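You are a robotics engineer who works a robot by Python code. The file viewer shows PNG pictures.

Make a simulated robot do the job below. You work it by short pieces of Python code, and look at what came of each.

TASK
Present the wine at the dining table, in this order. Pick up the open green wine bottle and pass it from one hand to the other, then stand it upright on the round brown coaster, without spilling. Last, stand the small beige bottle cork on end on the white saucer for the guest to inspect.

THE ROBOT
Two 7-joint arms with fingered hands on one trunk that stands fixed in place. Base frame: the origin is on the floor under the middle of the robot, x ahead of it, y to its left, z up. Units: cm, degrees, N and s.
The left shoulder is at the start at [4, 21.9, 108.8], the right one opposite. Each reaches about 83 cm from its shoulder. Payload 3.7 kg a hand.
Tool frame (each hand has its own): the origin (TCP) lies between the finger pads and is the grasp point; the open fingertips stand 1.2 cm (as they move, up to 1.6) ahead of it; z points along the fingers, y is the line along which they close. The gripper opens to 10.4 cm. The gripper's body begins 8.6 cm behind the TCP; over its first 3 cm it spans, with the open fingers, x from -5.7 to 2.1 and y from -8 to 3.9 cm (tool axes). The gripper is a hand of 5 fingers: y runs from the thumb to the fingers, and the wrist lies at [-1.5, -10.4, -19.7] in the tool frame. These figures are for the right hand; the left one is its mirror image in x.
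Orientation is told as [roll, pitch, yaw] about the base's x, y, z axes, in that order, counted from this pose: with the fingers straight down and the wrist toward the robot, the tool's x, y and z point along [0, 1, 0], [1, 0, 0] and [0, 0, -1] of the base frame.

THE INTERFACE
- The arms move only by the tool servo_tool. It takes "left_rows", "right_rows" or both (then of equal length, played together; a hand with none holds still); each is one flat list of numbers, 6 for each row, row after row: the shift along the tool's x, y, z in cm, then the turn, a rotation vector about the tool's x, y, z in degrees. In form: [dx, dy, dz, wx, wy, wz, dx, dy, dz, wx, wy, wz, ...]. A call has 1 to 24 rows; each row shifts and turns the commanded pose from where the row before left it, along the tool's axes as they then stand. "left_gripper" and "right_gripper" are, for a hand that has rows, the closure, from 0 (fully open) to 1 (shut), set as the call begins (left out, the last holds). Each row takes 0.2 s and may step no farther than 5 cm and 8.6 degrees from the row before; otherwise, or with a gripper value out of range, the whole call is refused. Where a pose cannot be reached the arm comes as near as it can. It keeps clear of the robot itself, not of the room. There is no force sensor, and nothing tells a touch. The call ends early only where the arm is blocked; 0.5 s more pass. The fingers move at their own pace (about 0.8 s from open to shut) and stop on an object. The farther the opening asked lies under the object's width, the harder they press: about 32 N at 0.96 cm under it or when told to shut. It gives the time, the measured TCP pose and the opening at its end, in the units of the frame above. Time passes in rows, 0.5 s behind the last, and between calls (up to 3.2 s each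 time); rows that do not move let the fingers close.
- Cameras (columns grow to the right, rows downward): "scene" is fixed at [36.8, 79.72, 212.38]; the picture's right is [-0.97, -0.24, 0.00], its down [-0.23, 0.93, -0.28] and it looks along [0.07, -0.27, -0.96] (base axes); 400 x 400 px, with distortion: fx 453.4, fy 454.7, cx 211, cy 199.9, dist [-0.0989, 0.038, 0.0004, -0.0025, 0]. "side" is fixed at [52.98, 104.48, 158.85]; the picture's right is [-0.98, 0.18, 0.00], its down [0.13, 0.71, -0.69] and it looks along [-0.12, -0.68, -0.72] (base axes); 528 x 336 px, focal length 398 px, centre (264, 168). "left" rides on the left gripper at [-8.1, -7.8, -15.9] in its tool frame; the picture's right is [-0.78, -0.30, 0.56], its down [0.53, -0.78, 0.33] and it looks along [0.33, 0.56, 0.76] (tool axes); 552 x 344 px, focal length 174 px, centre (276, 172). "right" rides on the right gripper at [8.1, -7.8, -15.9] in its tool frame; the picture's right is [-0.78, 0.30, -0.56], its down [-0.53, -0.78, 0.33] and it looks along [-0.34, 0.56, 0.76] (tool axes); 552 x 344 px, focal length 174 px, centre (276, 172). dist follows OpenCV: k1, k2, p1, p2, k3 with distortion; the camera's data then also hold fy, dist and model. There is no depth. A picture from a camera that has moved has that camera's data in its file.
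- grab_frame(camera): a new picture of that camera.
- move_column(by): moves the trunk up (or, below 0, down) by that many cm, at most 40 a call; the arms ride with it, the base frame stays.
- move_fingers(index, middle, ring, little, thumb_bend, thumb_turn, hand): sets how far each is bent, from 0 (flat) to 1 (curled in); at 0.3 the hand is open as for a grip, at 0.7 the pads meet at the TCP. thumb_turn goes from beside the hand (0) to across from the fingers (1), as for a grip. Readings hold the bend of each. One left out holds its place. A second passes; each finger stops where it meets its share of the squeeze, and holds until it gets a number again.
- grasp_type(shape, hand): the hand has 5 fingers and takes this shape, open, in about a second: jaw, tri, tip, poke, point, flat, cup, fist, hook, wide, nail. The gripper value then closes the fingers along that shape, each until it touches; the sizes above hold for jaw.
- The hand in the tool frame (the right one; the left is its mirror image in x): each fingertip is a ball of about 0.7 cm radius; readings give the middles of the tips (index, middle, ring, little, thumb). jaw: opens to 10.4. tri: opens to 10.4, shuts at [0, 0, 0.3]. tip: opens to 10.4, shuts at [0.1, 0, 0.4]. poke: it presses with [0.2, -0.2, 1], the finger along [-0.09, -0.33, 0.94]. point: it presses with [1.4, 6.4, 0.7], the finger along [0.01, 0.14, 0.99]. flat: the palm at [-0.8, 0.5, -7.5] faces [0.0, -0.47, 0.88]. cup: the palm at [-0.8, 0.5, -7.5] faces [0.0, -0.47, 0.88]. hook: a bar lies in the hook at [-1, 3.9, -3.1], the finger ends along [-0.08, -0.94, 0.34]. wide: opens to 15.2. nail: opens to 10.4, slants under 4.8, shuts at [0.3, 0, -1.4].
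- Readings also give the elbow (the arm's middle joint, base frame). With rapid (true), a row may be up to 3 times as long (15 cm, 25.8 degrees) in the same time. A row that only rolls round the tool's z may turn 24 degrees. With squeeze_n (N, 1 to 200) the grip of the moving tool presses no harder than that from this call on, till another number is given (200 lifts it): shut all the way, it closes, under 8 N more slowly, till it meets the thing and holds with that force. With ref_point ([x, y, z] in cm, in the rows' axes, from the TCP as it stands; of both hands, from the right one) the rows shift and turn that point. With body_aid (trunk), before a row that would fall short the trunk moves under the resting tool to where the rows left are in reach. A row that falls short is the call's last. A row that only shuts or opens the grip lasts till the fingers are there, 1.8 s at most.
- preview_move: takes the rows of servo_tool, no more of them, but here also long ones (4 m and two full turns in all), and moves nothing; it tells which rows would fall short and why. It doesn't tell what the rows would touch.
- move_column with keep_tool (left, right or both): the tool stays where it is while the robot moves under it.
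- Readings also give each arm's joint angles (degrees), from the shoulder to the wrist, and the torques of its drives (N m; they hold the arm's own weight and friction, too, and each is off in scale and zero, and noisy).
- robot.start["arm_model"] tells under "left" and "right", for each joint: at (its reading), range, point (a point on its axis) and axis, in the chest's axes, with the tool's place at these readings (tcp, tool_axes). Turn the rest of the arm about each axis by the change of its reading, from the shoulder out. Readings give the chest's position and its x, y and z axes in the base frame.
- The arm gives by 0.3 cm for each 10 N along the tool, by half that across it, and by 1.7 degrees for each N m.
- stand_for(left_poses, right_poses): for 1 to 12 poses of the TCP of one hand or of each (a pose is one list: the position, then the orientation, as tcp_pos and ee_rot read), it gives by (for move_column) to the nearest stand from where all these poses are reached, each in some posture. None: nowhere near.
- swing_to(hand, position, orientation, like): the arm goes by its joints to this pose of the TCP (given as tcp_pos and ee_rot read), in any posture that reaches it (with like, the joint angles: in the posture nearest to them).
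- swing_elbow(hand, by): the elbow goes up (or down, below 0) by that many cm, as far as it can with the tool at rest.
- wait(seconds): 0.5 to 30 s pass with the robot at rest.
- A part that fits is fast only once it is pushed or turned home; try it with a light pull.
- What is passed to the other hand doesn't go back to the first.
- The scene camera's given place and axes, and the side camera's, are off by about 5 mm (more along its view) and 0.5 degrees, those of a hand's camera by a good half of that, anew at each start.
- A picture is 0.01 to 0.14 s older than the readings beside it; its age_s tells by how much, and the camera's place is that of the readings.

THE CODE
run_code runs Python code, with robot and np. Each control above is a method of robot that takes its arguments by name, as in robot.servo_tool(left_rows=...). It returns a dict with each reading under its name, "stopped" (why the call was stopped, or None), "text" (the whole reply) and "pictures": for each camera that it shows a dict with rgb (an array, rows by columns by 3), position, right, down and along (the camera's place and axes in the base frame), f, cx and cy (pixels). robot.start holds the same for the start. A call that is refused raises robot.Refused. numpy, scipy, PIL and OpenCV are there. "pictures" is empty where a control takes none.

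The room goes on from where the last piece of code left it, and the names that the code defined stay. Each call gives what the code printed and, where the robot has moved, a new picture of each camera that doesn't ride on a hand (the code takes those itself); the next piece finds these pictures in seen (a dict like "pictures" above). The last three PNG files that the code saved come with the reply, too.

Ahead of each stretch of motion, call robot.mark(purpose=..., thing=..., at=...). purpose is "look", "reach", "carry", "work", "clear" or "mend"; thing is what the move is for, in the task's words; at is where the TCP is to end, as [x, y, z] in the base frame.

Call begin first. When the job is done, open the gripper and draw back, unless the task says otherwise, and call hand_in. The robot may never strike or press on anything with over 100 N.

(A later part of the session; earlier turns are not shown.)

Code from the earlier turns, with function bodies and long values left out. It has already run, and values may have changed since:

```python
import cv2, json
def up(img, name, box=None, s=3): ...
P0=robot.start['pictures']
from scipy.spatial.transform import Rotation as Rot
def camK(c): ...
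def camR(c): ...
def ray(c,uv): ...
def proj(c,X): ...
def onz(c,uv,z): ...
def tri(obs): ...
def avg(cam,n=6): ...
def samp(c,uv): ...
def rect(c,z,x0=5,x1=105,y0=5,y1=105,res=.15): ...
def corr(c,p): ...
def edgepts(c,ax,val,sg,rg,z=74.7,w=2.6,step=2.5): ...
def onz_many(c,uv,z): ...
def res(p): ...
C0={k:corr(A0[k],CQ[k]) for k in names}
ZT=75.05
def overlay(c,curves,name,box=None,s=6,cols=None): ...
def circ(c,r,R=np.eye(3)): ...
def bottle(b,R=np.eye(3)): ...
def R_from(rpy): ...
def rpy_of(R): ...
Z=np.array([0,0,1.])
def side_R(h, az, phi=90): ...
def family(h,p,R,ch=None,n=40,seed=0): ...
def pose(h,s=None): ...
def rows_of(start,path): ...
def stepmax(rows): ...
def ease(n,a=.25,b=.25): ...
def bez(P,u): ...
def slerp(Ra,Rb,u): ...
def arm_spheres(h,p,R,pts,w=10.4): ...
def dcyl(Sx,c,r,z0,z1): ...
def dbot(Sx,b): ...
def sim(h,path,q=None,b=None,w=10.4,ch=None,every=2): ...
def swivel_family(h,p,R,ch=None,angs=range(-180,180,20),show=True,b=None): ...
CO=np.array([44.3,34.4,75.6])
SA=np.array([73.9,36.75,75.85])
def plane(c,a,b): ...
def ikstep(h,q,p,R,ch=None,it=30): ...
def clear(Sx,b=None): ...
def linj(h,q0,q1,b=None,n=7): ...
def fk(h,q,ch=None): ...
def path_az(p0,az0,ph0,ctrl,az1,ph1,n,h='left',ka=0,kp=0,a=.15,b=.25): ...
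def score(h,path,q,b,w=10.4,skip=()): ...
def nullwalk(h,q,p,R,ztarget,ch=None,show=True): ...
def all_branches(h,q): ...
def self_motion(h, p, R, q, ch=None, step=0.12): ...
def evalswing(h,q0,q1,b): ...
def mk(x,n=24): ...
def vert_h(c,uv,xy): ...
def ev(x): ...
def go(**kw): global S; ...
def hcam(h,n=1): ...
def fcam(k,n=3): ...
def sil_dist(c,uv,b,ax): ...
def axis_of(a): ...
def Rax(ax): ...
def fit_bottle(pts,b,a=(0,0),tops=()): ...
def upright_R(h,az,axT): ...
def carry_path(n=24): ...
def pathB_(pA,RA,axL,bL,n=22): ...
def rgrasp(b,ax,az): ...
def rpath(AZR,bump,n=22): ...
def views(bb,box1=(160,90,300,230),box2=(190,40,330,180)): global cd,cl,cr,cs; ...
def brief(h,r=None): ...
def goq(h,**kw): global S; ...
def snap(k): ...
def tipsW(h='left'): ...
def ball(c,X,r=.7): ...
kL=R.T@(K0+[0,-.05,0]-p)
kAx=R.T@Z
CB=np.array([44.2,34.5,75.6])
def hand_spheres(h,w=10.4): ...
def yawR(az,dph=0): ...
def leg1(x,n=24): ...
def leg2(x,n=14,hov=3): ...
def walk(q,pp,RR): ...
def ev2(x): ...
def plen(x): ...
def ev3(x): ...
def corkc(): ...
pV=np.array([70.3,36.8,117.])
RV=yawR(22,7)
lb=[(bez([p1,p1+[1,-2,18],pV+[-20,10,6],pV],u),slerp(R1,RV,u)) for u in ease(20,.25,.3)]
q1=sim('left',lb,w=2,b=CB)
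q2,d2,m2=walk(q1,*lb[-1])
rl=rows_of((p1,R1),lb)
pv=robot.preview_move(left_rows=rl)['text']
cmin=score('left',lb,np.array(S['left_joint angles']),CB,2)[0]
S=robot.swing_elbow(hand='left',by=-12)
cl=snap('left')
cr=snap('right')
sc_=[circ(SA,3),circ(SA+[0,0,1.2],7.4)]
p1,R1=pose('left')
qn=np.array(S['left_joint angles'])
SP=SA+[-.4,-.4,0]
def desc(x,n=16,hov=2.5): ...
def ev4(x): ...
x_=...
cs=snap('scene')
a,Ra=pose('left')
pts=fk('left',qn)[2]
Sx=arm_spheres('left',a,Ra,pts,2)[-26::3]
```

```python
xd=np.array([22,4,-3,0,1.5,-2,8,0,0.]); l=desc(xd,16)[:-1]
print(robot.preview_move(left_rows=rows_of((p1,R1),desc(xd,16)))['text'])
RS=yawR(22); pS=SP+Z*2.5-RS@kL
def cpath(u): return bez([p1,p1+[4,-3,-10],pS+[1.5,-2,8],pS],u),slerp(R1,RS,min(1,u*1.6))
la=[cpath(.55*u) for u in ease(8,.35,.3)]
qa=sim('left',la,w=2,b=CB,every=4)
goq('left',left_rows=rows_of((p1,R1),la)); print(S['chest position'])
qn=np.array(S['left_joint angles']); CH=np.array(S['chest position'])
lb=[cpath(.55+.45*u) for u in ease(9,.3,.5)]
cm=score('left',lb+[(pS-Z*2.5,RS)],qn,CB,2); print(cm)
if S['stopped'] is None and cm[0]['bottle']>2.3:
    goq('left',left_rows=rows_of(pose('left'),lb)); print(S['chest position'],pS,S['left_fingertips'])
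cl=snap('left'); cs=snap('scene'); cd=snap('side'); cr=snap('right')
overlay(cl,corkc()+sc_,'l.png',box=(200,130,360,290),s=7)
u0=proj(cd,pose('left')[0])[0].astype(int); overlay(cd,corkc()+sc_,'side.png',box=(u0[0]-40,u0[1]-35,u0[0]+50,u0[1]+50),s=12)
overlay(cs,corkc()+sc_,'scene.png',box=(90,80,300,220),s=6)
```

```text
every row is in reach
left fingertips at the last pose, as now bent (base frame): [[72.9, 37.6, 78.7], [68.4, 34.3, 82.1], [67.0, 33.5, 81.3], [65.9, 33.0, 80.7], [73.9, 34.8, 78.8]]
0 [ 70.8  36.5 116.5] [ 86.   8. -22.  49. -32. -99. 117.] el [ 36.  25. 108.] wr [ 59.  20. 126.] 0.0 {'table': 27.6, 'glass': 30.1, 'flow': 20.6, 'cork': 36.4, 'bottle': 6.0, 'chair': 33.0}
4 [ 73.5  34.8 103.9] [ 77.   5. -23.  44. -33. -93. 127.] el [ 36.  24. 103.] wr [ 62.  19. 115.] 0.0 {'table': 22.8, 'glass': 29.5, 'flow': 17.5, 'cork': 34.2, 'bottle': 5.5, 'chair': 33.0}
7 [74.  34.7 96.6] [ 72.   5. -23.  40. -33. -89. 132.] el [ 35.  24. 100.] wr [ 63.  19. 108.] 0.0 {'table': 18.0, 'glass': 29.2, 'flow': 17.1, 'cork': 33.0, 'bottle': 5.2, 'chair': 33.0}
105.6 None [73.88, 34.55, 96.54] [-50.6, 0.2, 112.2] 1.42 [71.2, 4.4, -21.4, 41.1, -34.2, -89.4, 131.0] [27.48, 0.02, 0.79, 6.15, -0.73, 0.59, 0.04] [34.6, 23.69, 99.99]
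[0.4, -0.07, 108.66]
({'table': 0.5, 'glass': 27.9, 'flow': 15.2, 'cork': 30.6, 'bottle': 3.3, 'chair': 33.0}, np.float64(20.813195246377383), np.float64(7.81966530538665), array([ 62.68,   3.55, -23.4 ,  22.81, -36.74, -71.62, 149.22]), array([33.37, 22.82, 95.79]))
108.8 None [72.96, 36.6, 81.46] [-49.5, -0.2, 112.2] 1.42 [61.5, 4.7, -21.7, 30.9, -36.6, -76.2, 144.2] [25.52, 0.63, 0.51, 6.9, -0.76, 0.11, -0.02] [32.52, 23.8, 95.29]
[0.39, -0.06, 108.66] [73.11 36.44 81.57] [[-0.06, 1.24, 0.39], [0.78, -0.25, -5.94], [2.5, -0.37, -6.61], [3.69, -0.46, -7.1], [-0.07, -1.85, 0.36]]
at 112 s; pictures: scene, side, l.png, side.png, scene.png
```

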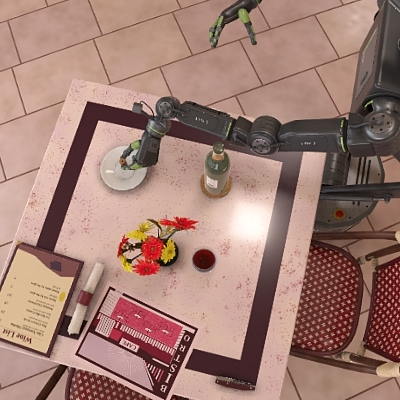

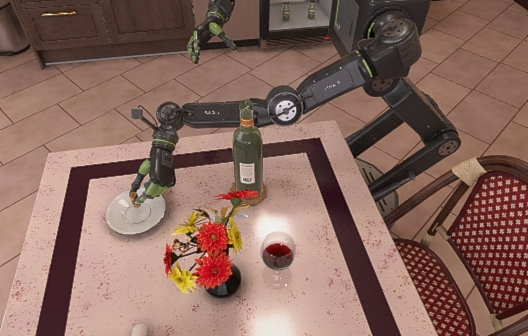

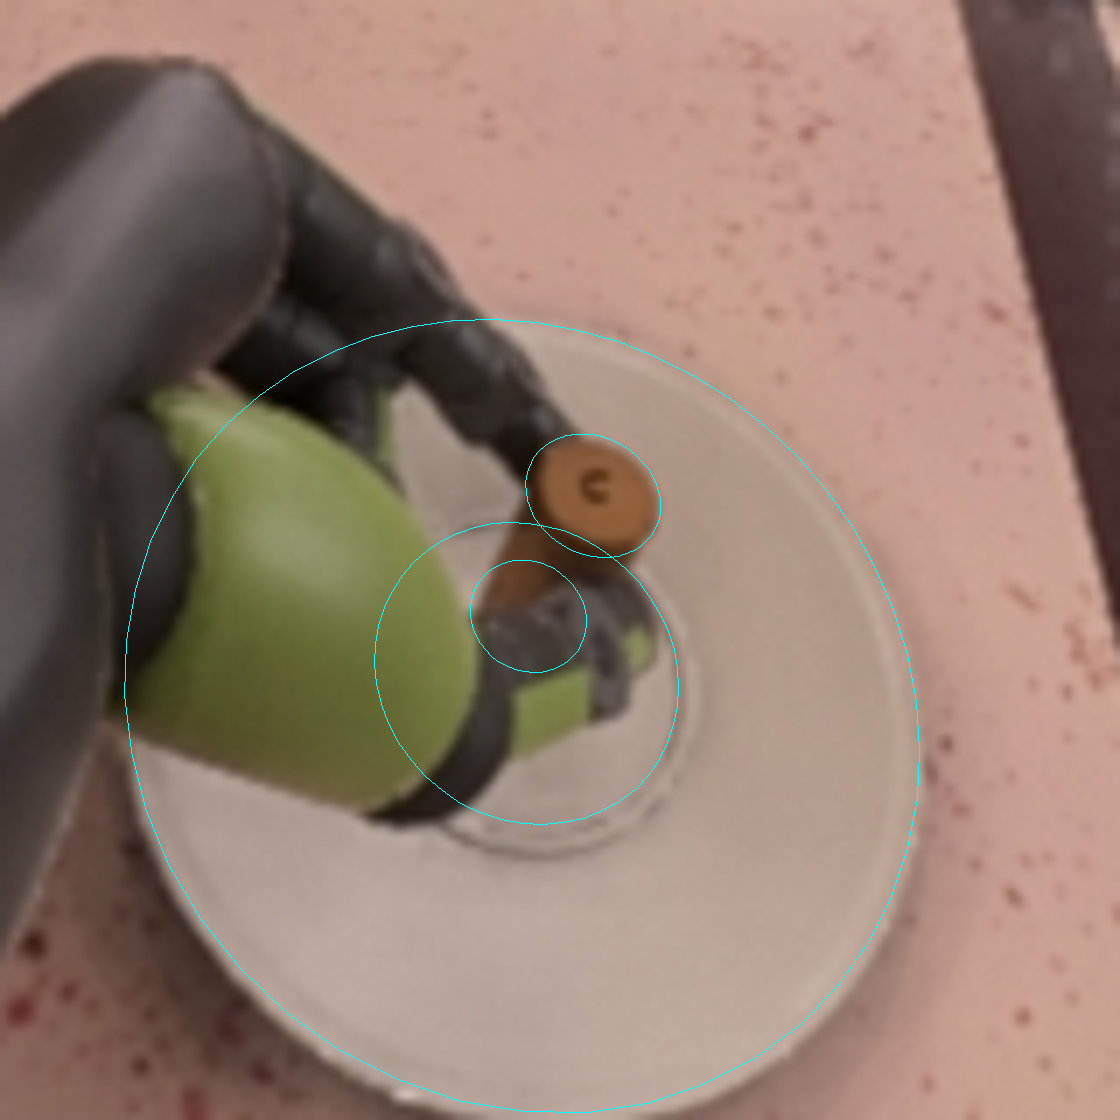

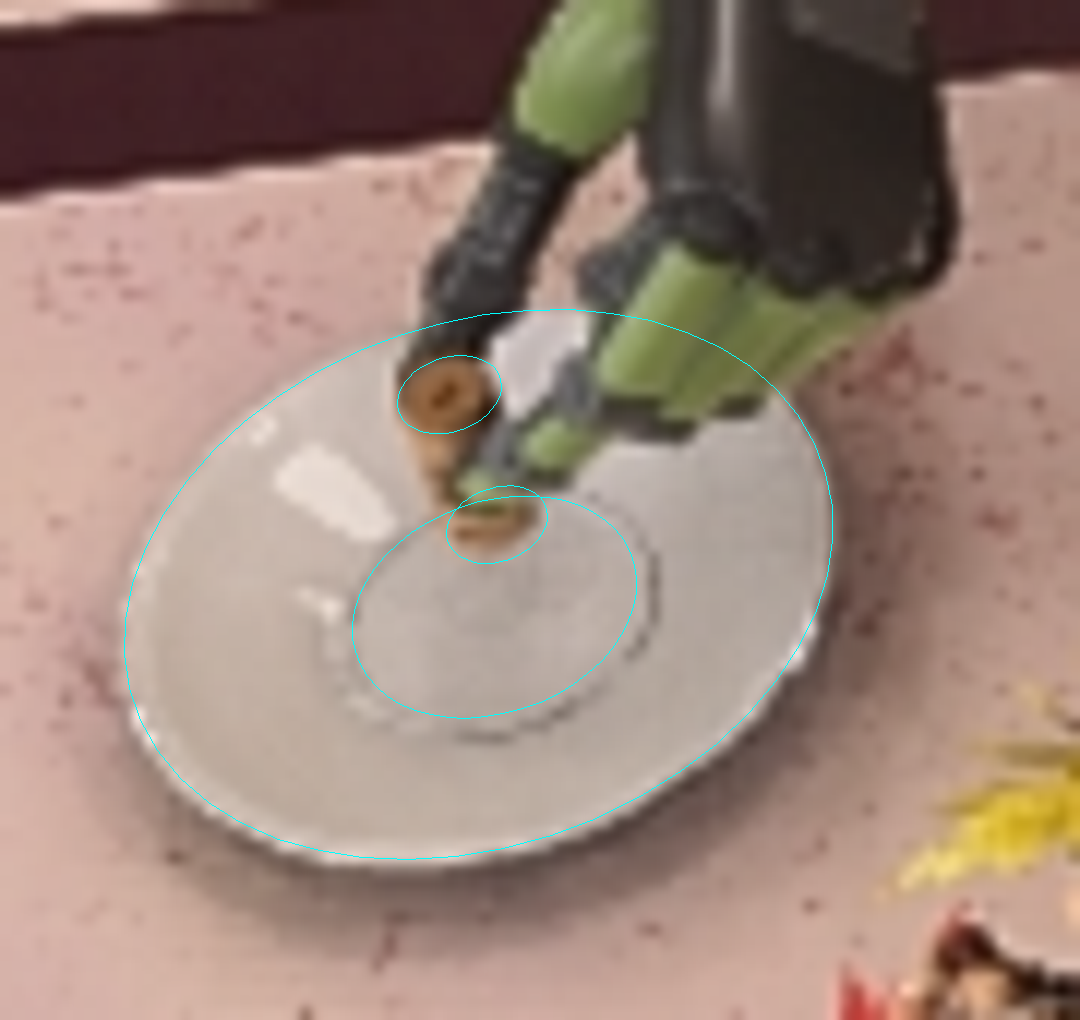

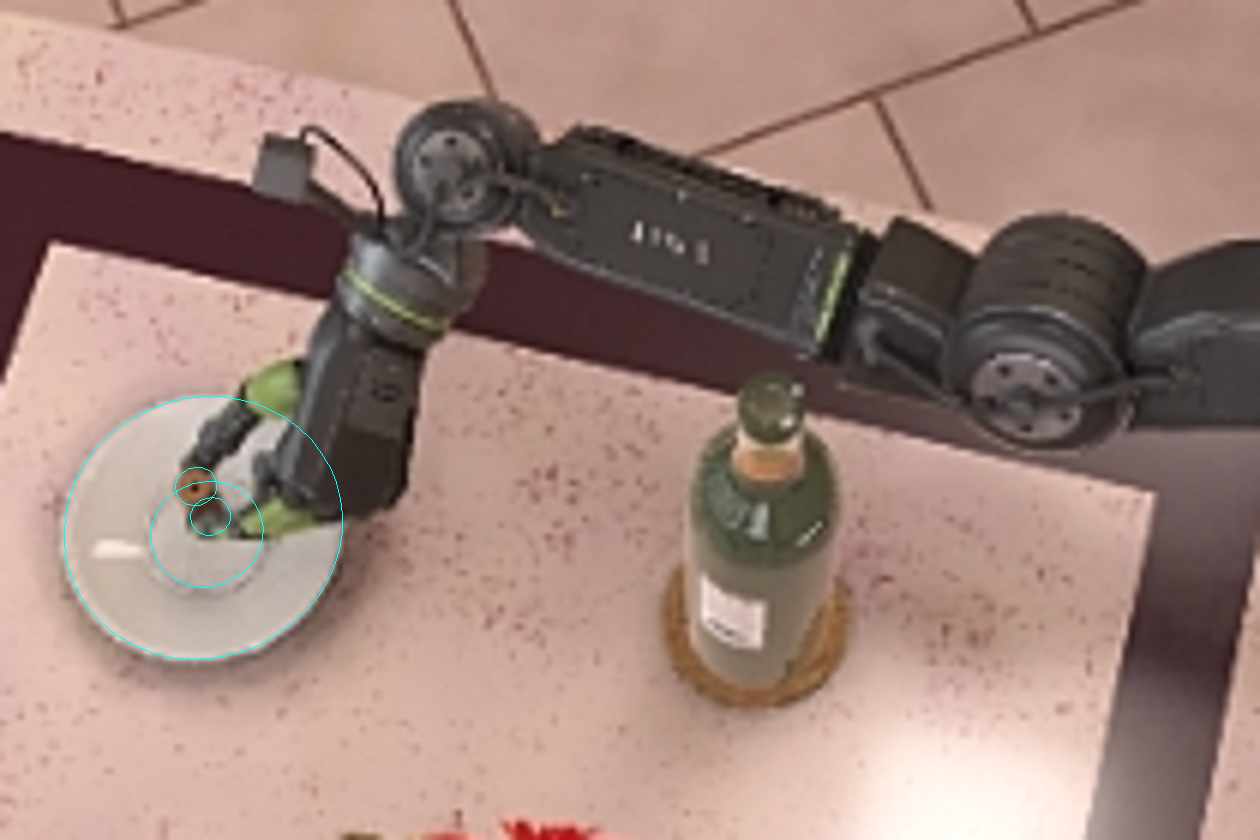

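```python
p1,R1=pose('left'); kb=p1+R1@kL; print(kb,R1@kAx); refH=cl
d=np.array([.1,-.05,75.72-kb[2]])
goq('left',left_rows=rows_of((p1,R1),[(p1+d*u,R1) for u in ease(7,.2,.75)])); print(S['left_fingertips'],pose('left')[0]+pose('left')[1]@kL)
cl=snap('left'); cd=snap('side'); cr=snap('right')
def cork_shift(a,b):
    A_=cv2.cvtColor(a['rgb'].astype(np.uint8),cv2.COLOR_RGB2GRAY).astype(np.float32); B_=cv2.cvtColor(b['rgb'].astype(np.uint8),cv2.COLOR_RGB2GRAY).astype(np.float32)
    T=cv2.resize(A_[194:206,279:291],None,fx=10,fy=10,interpolation=cv2.INTER_CUBIC); I=cv2.resize(B_[189:211,274:296],None,fx=10,fy=10,interpolation=cv2.INTER_CUBIC)
    m=cv2.matchTemplate(I,T,cv2.TM_CCOEFF_NORMED); j=np.unravel_index(m.argmax(),m.shape); return (j[1]-50)/10,(j[0]-50)/10,m.max()
print(cork_shift(refH,cl))
overlay(cl,corkc(),'l.png',box=(200,130,360,290),s=7)
u0=proj(cd,pose('left')[0])[0].astype(int); overlay(cd,corkc(),'side.png',box=(u0[0]-40,u0[1]-35,u0[0]+50,u0[1]+50),s=12)
```

```text
[73.34 36.52 78.24] [ 0. -0.  1.]
115.3 None [73.18, 36.52, 78.86] [-49.5, -0.2, 112.2] 1.42 [64.4, 2.6, -22.6, 19.2, -38.0, -70.4, 150.3] [27.12, 0.09, -0.3, 6.38, -0.85, 0.09, 0.01] [33.47, 22.57, 96.58]
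[[-0.06, 1.24, 0.39], [0.78, -0.25, -5.94], [2.5, -0.37, -6.61], [3.69, -0.46, -7.1], [-0.07, -1.85, 0.36]] [73.56 36.44 75.64]
(np.float64(0.0), np.float64(0.0), np.float32(0.9902878))
at 118 s; pictures: scene, side, l.png, side.png
```

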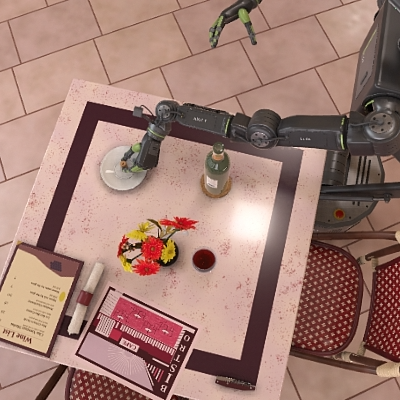

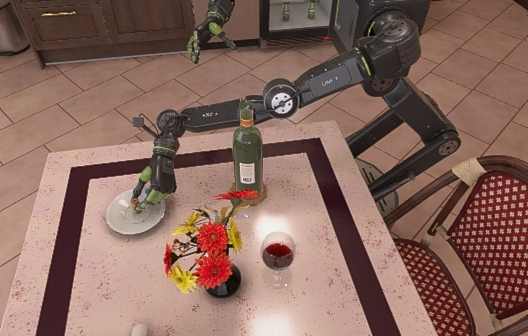

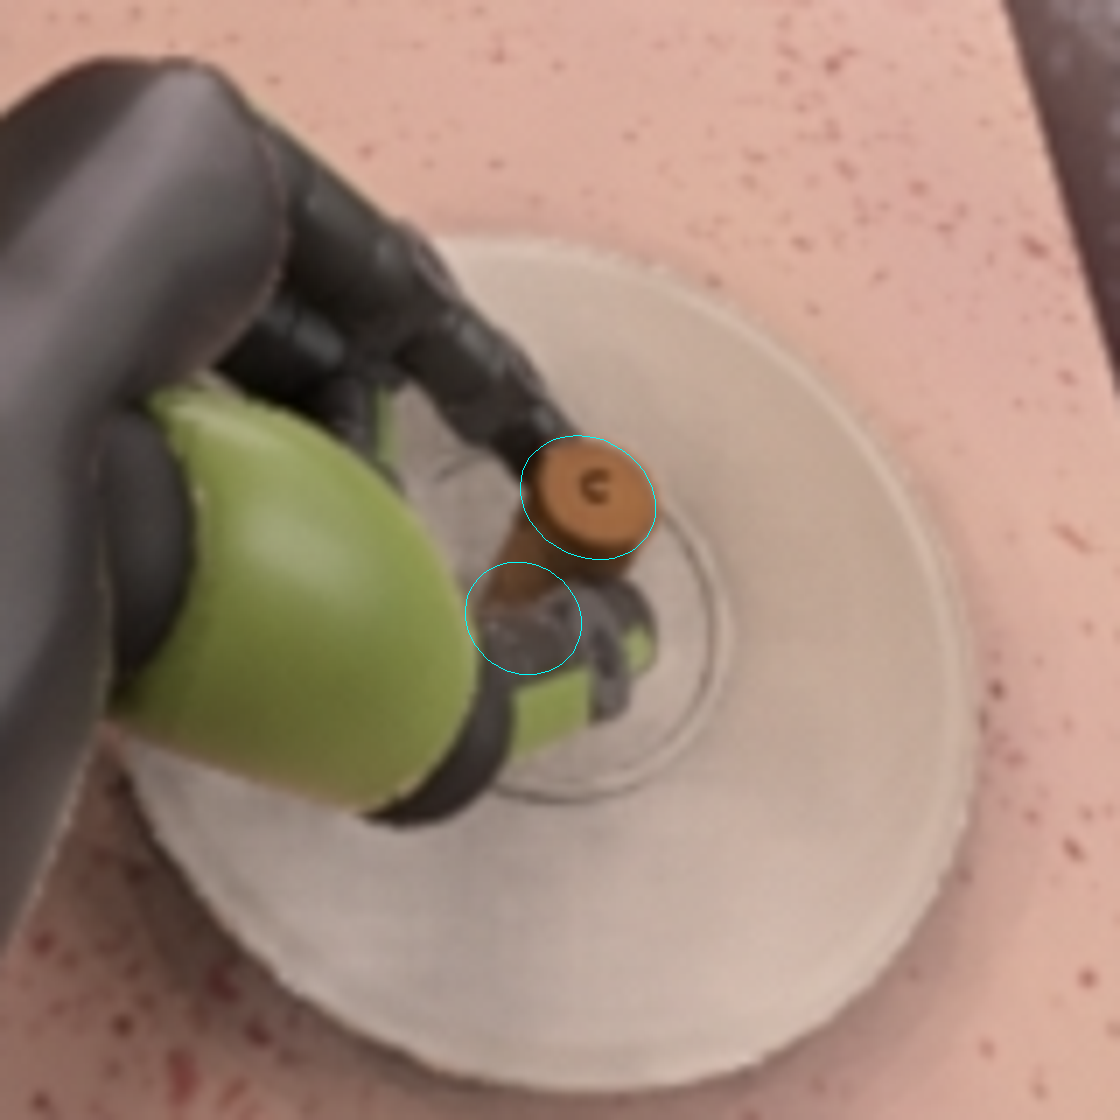

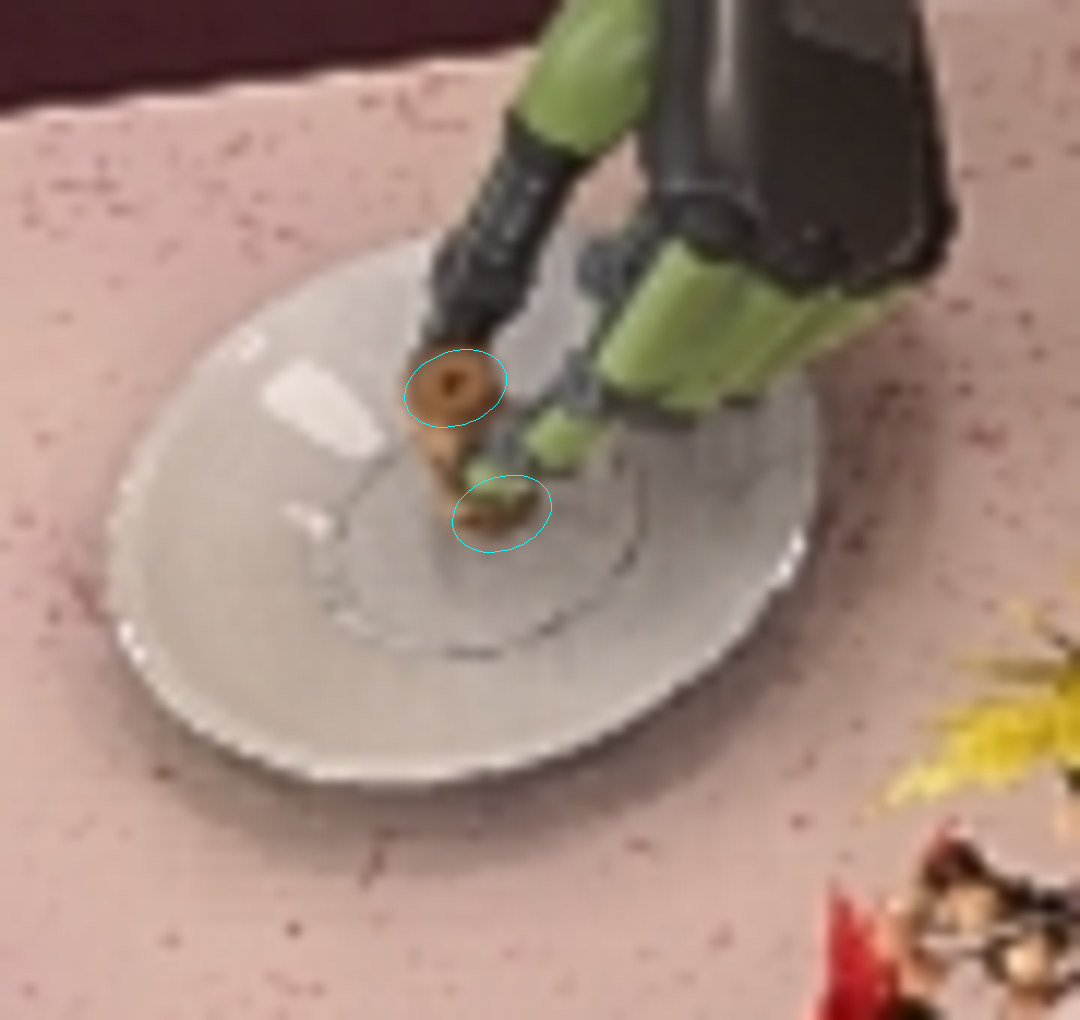

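```python
t_ref=np.array(S['left_joint torques']); f_ref=np.array(S['left_fingertips'])
for i in range(2):
    p1,R1=pose('left')
    goq('left',left_rows=rows_of((p1,R1),[(p1-Z*.2,R1)]))
    tq=np.array(S['left_joint torques']); df=np.abs(np.array(S['left_fingertips'])-f_ref)[[0,4]].max()
    print(tq-t_ref,df,(pose('left')[0]+pose('left')[1]@kL))
    if tq[0]-t_ref[0]<-1.2 or tq[3]-t_ref[3]<-.9 or df>.1: break
cl=snap('left'); print(cork_shift(refH,cl))
overlay(cl,corkc(),'l.png',box=(200,130,360,290),s=7)
```

```text
120.7 None [73.2, 36.46, 78.71] [-49.6, 0.0, 112.1] 1.42 [63.9, 2.7, -22.6, 19.9, -38.1, -70.5, 150.3] [23.88, 0.31, 0.27, 5.65, -0.45, -0.14, -0.15] [33.33, 22.68, 96.38]
[-3.24  0.22  0.57 -0.73  0.4  -0.23 -0.16] 0.04999999999999999 [73.59 36.37 75.49]
(np.float64(-0.1), np.float64(0.4), np.float32(0.9687886))
at 122 s; pictures: scene, side, l.png
```

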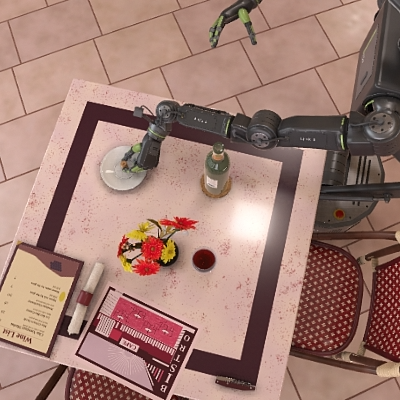

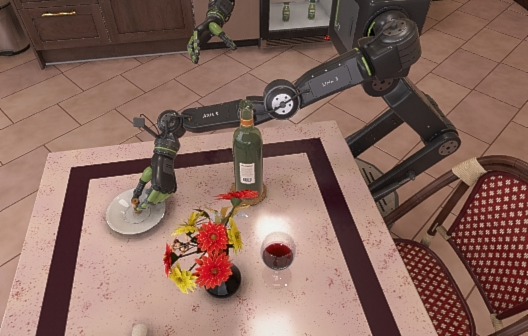

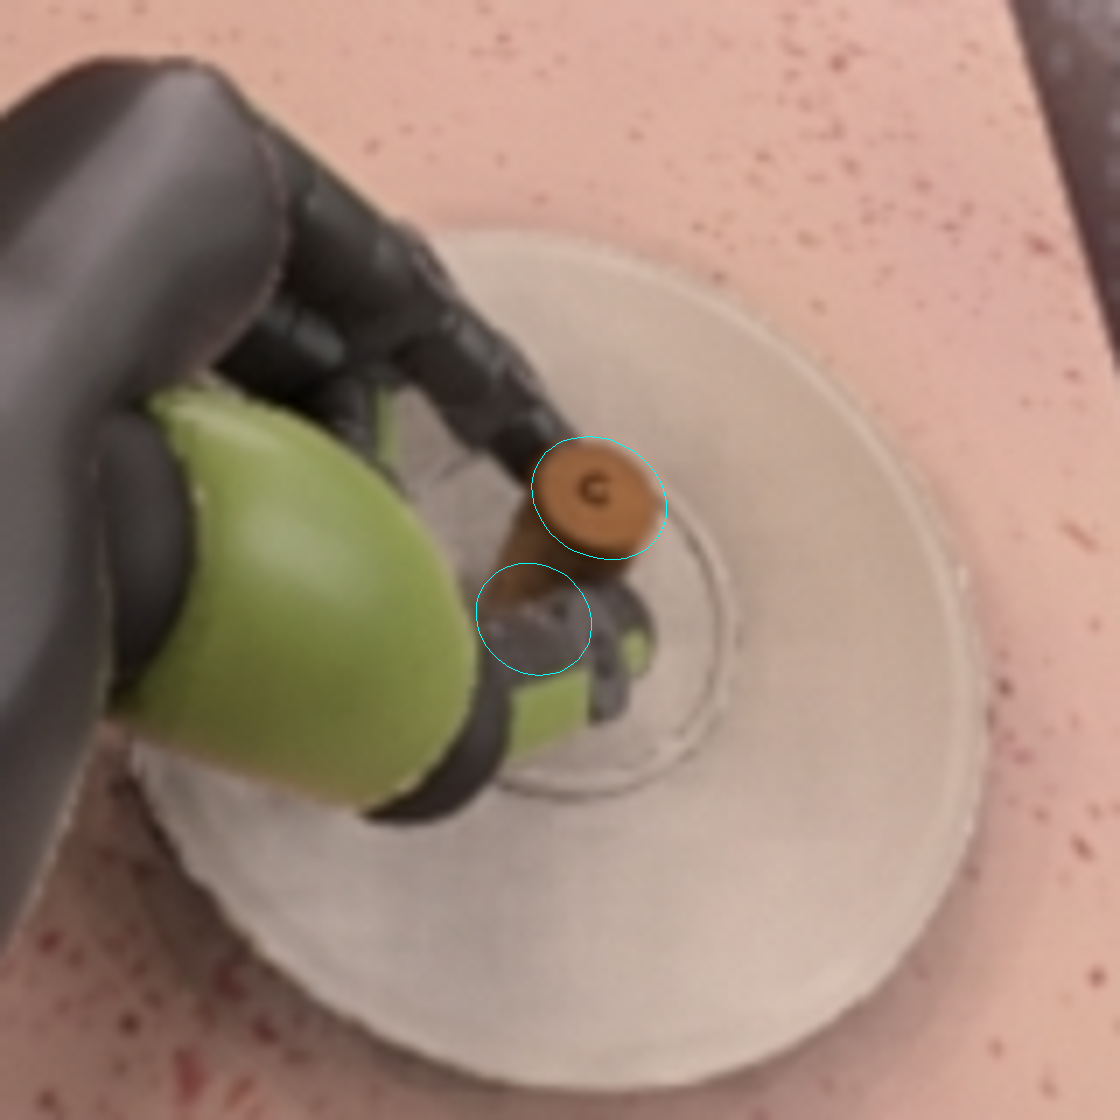

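```python
p1,R1=pose('left'); pEndL=np.array([72.5,32,98.]); KS=p1+R1@kL; KS[2]=75.6
robot.mark(purpose='clear',thing='small beige bottle cork',at=[float(v) for v in pEndL])
goq('left',left_rows=[0]*18,left_gripper=.45); print(S['left_fingertips'])
cl=snap('left'); cd=snap('side'); kk=[circ(KS,1.0),circ(KS+[0,0,4.3],1.0)]
overlay(cl,kk,'l.png',box=(200,130,360,290),s=7)
overlay(cd,kk,'side.png',box=(u0[0]-40,u0[1]-35,u0[0]+50,u0[1]+50),s=12)
```

```text
124.4 None [73.06, 36.46, 78.59] [-49.4, -0.1, 112.2] 5.78 [63.9, 2.7, -22.6, 19.9, -38.1, -70.5, 150.3] [26.7, 0.49, -0.06, 6.56, -0.8, 0.08, 0.0] [33.43, 22.7, 96.33]
[[0.01, 3.46, 0.48], [0.73, -0.41, -4.74], [2.5, -0.7, -5.52], [3.5, -0.78, -6.23], [0.02, -3.7, 0.36]]
at 126 s; pictures: scene, side, l.png, side.png
```

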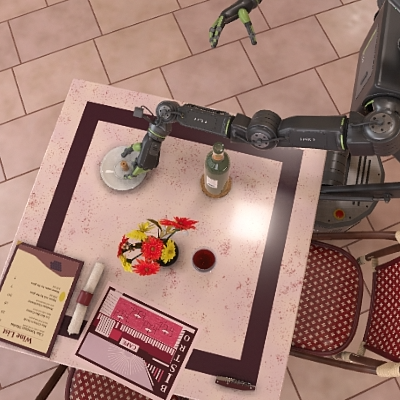

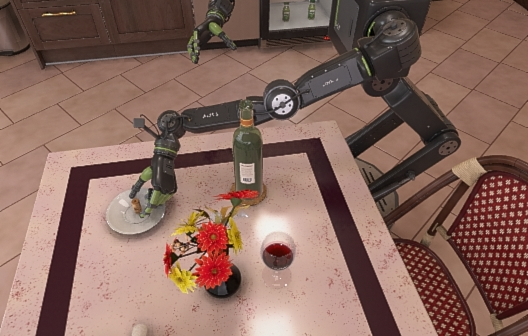

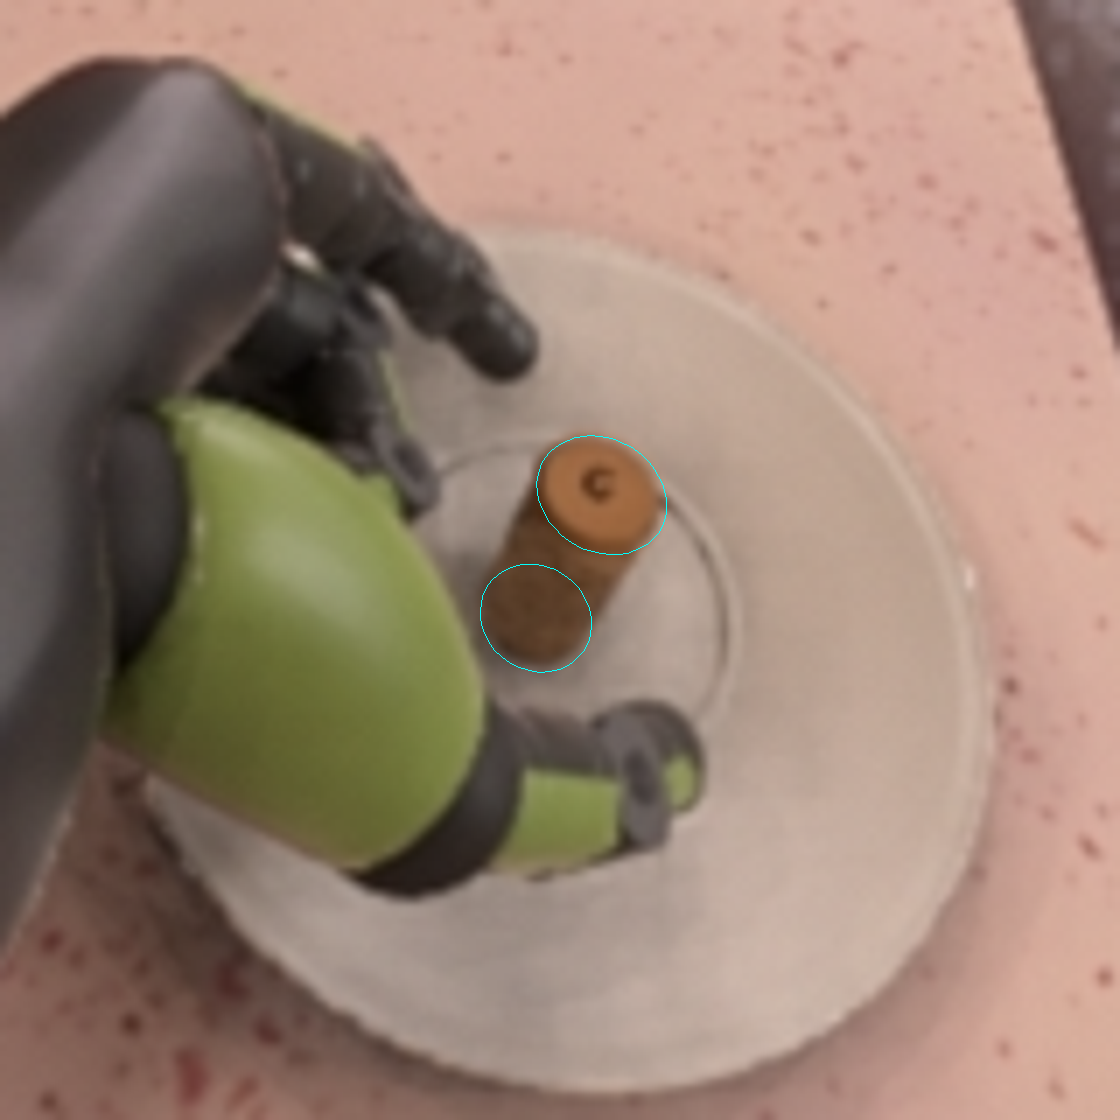

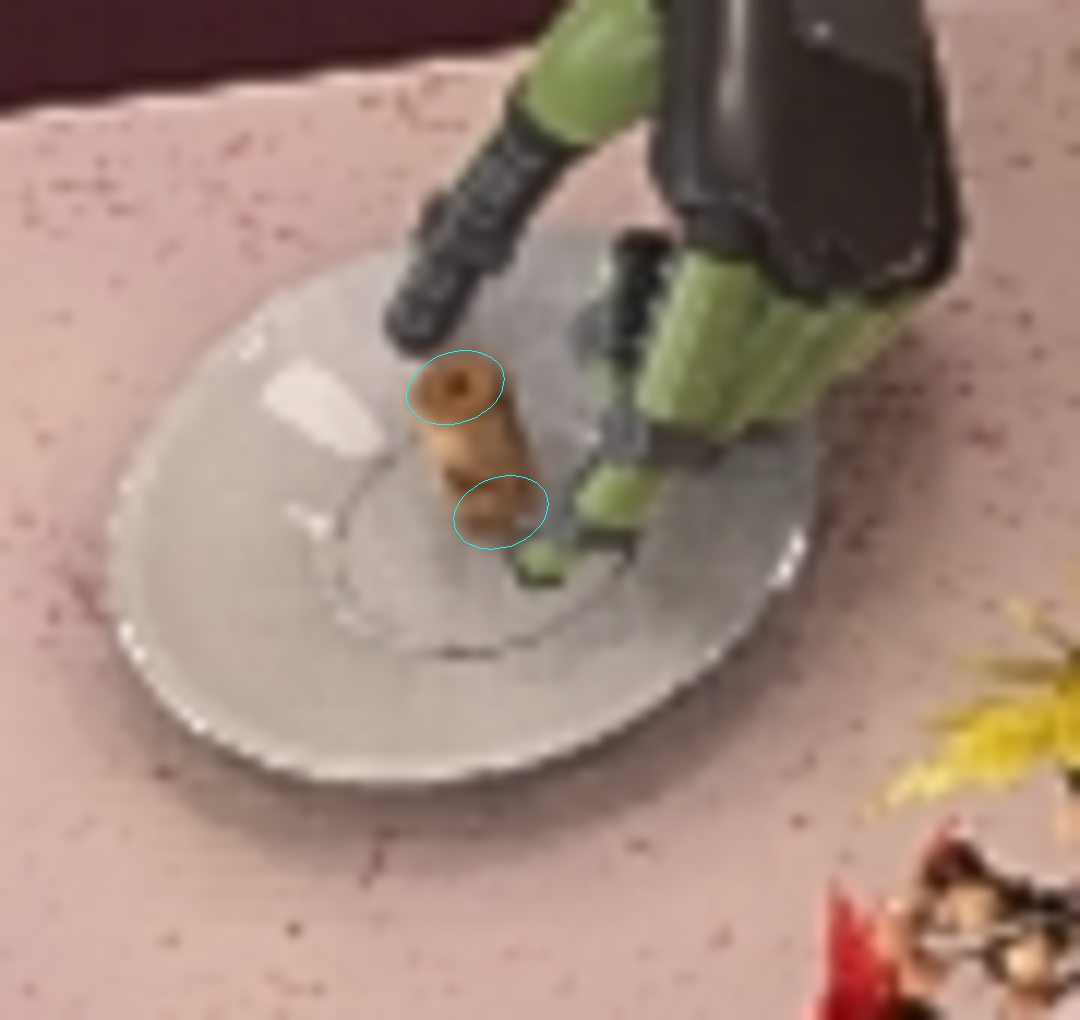

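```python
p1,R1=pose('left'); qn=np.array(S['left_joint angles']); CH=np.array(S['chest position']); pEndL=np.array([73,29,101.])
lo=[(bez([p1,p1+Z*7,p1+[.8,-3,14],pEndL],u),R1) for u in ease(12,.4,.35)]
cm=score('left',lo,qn,CB,5.9); print(cm)
print([ (a-p1).round(1).tolist() for a,_ in lo[:6]])
rl=rows_of((p1,R1),lo); pv=robot.preview_move(left_rows=rl)['text']; print(pv)
if pv.startswith('every') and cm[0]['bottle']>2.8:
    robot.mark(purpose='clear',thing='small beige bottle cork',at=[float(v) for v in pEndL])
    go(left_rows=rl,left_gripper=0)
    cs=snap('scene'); cd=snap('side'); cr=snap('right')
    i0=rect(C0['scene'],ZT); i1=rect(cs,ZT); up(np.hstack([i0,i1]),'rect.png',s=1.1)
    overlay(cd,kk+bottle(CB)[:1]+bottle(CB)[-1:],'side.png',box=(80,80,340,320),s=5)
    overlay(cr,kk+bottle(CB)[:1]+bottle(CB)[-1:]+[circ(CO,5)],'r.png',box=(130,120,330,260),s=6)
```

```text
({'table': 0.3, 'glass': 27.8, 'flow': 14.5, 'cork': 30.8, 'bottle': 3.5, 'chair': 33.0}, np.float64(18.358807448959183), np.float64(4.152826037071598), array([ 75.53,  -1.24, -21.41,  40.84, -36.37, -96.64, 128.9 ]), array([ 35.51,  20.23, 102.6 ]))
[[0.0, -0.0, 0.3], [0.0, -0.0, 1.2], [0.0, -0.1, 2.6], [0.1, -0.4, 4.7], [0.2, -1.0, 7.4], [0.3, -1.9, 10.2]]
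every row is in reach
left fingertips at the last pose, as now bent (base frame): [[71.9, 32.5, 100.9], [69.3, 27.3, 103.7], [67.8, 26.4, 102.9], [66.7, 25.8, 102.5], [74.6, 25.8, 101.0]]
t: 132.1
left_tcp_pos: [73.08, 29.5, 101.19]
left_ee_rot: [-49.4, -0.1, 112.2]
left_width: 9.51
left_shape: tip
left_bend: [0.33, 0.93, 0.95, 0.96, 0.34, 0.97]
left_fingertips: [[0.05, 5.33, 0.41], [0.73, -0.41, -4.74], [2.5, -0.7, -5.52], [3.5, -0.78, -6.23], [0.04, -5.89, 0.28]]
left_joint angles: [75.5, -1.4, -20.0, 41.4, -37.7, -96.5, 128.1]
left_joint torques: [27.6, -0.05, 0.54, 6.32, -0.74, 0.55, 0.01]
left_elbow: [35.4, 20.42, 102.56]
right_tcp_pos: [48.11, -3.14, 96.79]
right_ee_rot: [72.5, -4.6, 18.8]
right_width: 9.41
right_shape: jaw
right_bend: [0.31, 0.3, 0.3, 0.31, 0.35, 0.97]
right_fingertips: [[0.51, 5.84, 0.28], [-1.05, 5.87, 0.39], [-2.77, 6.01, -0.05], [-4.24, 5.69, -1.9], [0.05, -5.97, 0.11]]
right_joint angles: [102.9, 48.8, -122.7, 104.1, -141.8, -21.3, -55.1]
right_joint torques: [13.54, -0.36, 7.04, 0.16, 0.21, -0.82, -0.17]
right_elbow: [25.87, -44.58, 112.48]
left joints allow a turn about the tool's z of: [240.0, -20.0]
trunk travel left (down, up): [-32.5, 14.6]
chest position: [0.4, -0.09, 108.66]
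chest axes: [[1.0, 0.0, -0.0028], [0.0, 1.0, 0.0008], [0.0028, -0.0008, 1.0]]
at 134 s; pictures: scene, side, rect.png, side.png, r.png
```

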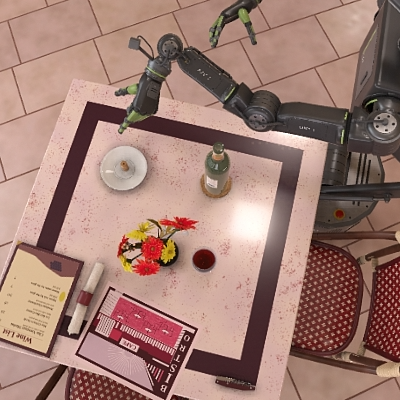

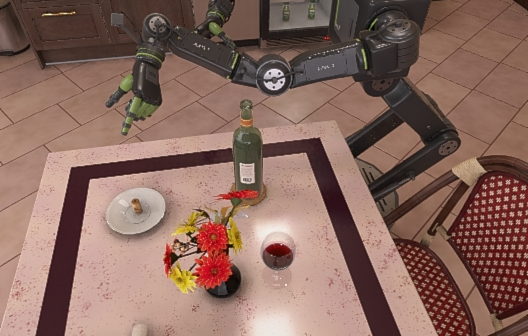

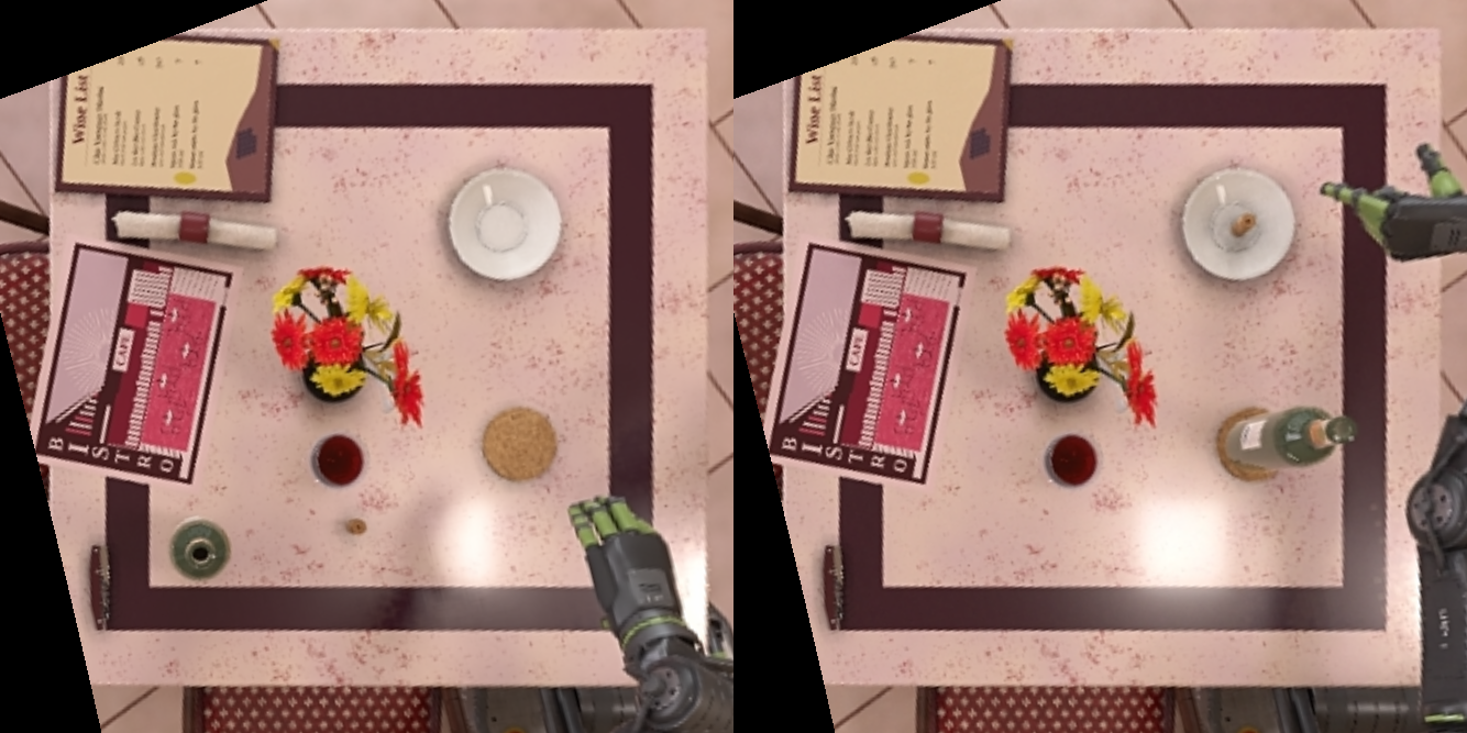

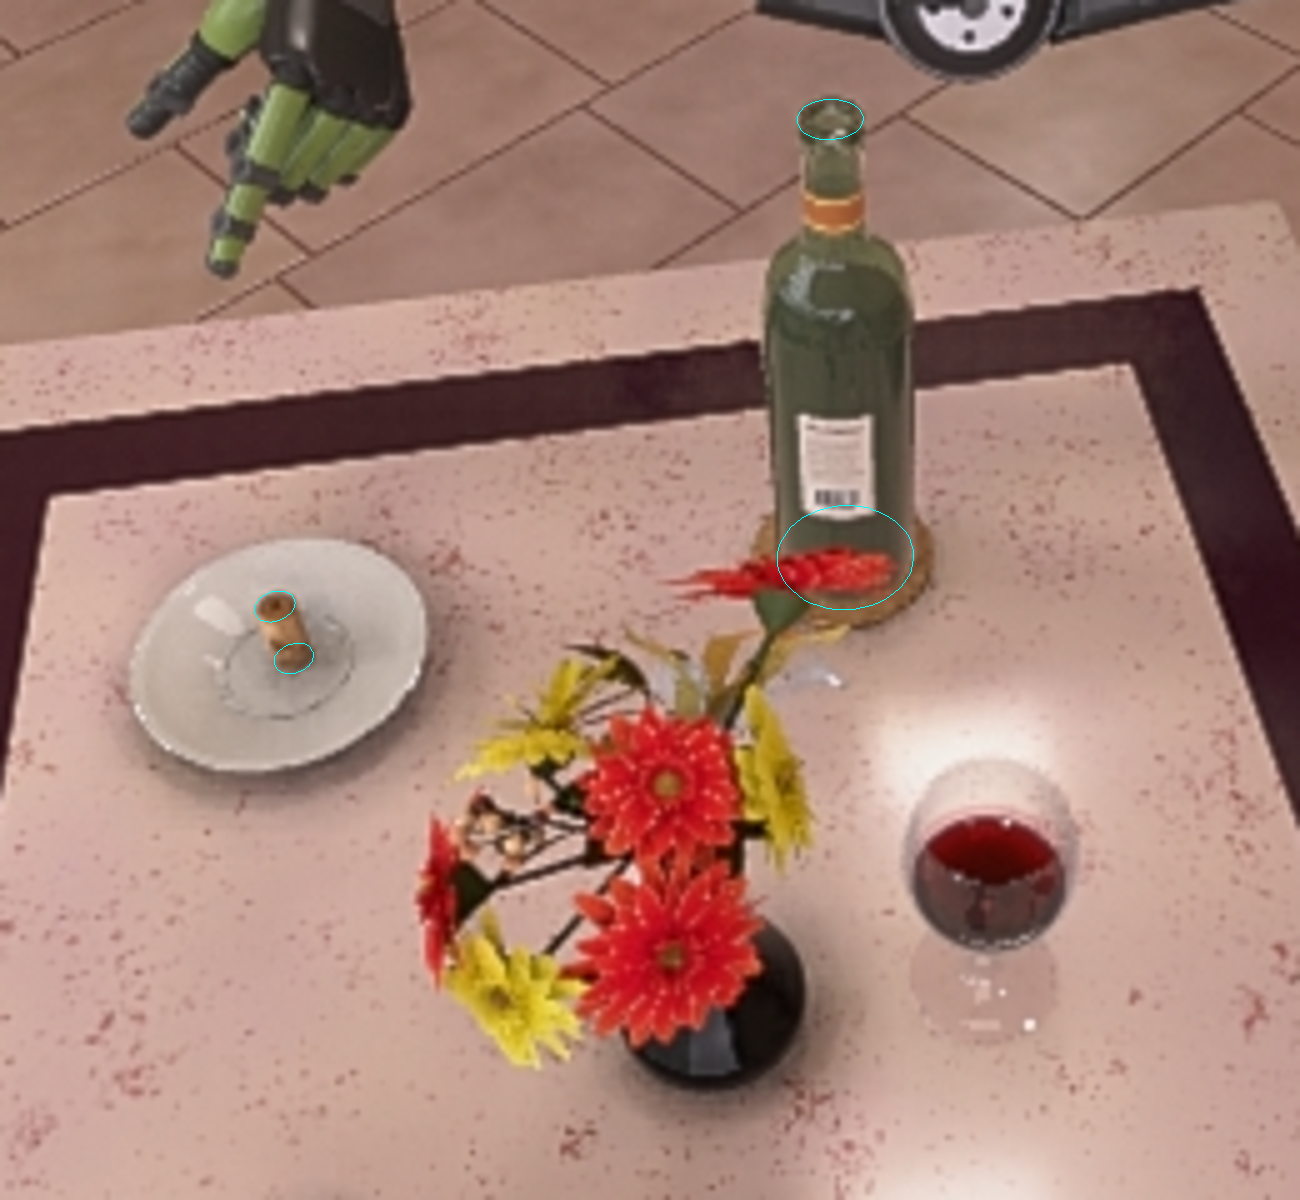

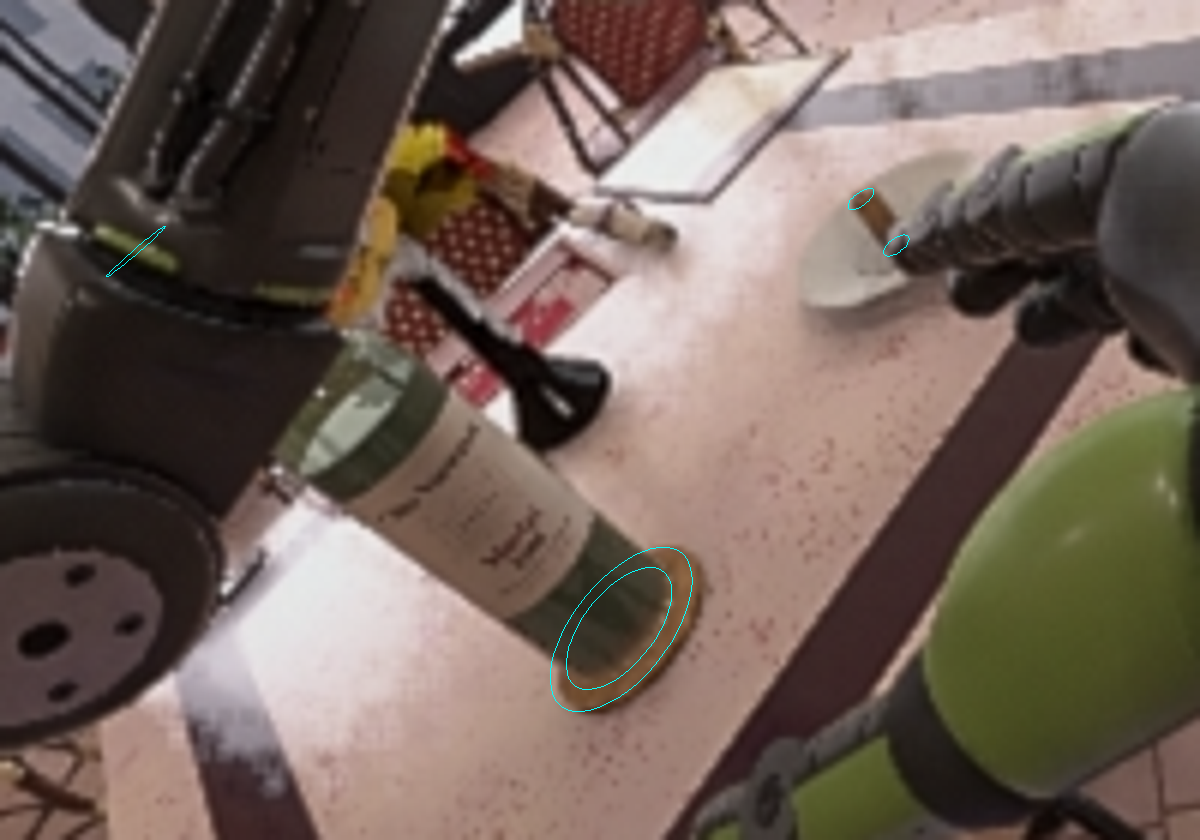

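```python
fr=[robot.grab_frame(camera='side')['pictures']['side']['rgb'] for i in range(4)]+[cd['rgb']]
def sh(a,b,box):
    x0,y0,x1,y1=box; g=lambda i:cv2.cvtColor(np.asarray(i).astype(np.uint8),cv2.COLOR_RGB2GRAY).astype(np.float32)
    T=cv2.resize(g(a)[y0:y1,x0:x1],None,fx=10,fy=10,interpolation=cv2.INTER_CUBIC); I=cv2.resize(g(b)[y0-3:y1+3,x0-3:x1+3],None,fx=10,fy=10,interpolation=cv2.INTER_CUBIC)
    m=cv2.matchTemplate(I,T,cv2.TM_CCOEFF_NORMED); j=np.unravel_index(m.argmax(),m.shape); return (float(j[1]-30)/10,float(j[0]-30)/10)
for nm,box in {'neck':(237,99,256,128),'label':(238,161,257,185),'cork':(129,196,145,216)}.items(): print(nm,[sh(fr[0],f,box) for f in fr[1:]])
for nm,box in {'glass':(260,235,297,272),'vase':(203,275,243,299),'saucer':(105,200,125,230),'chair':(450,160,490,190)}.items(): print(nm,'vs start',sh(P0['side']['rgb'],fr[0],box))
```

```text
neck [(0.0, 0.0), (0.0, 0.0), (0.0, 0.0), (0.0, 0.0)]
label [(0.0, 0.0), (0.0, 0.0), (0.0, 0.0), (0.0, 0.0)]
cork [(0.0, 0.0), (0.0, 0.0), (0.0, 0.0), (0.0, 0.0)]
glass vs start (0.0, 0.0)
vase vs start (0.0, 0.0)
saucer vs start (-0.1, 0.0)
chair vs start (0.0, 0.0)
at 138 s; pictures: none, as the robot has not moved
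```

Request:
hand_in()

```text
Handed in.
```

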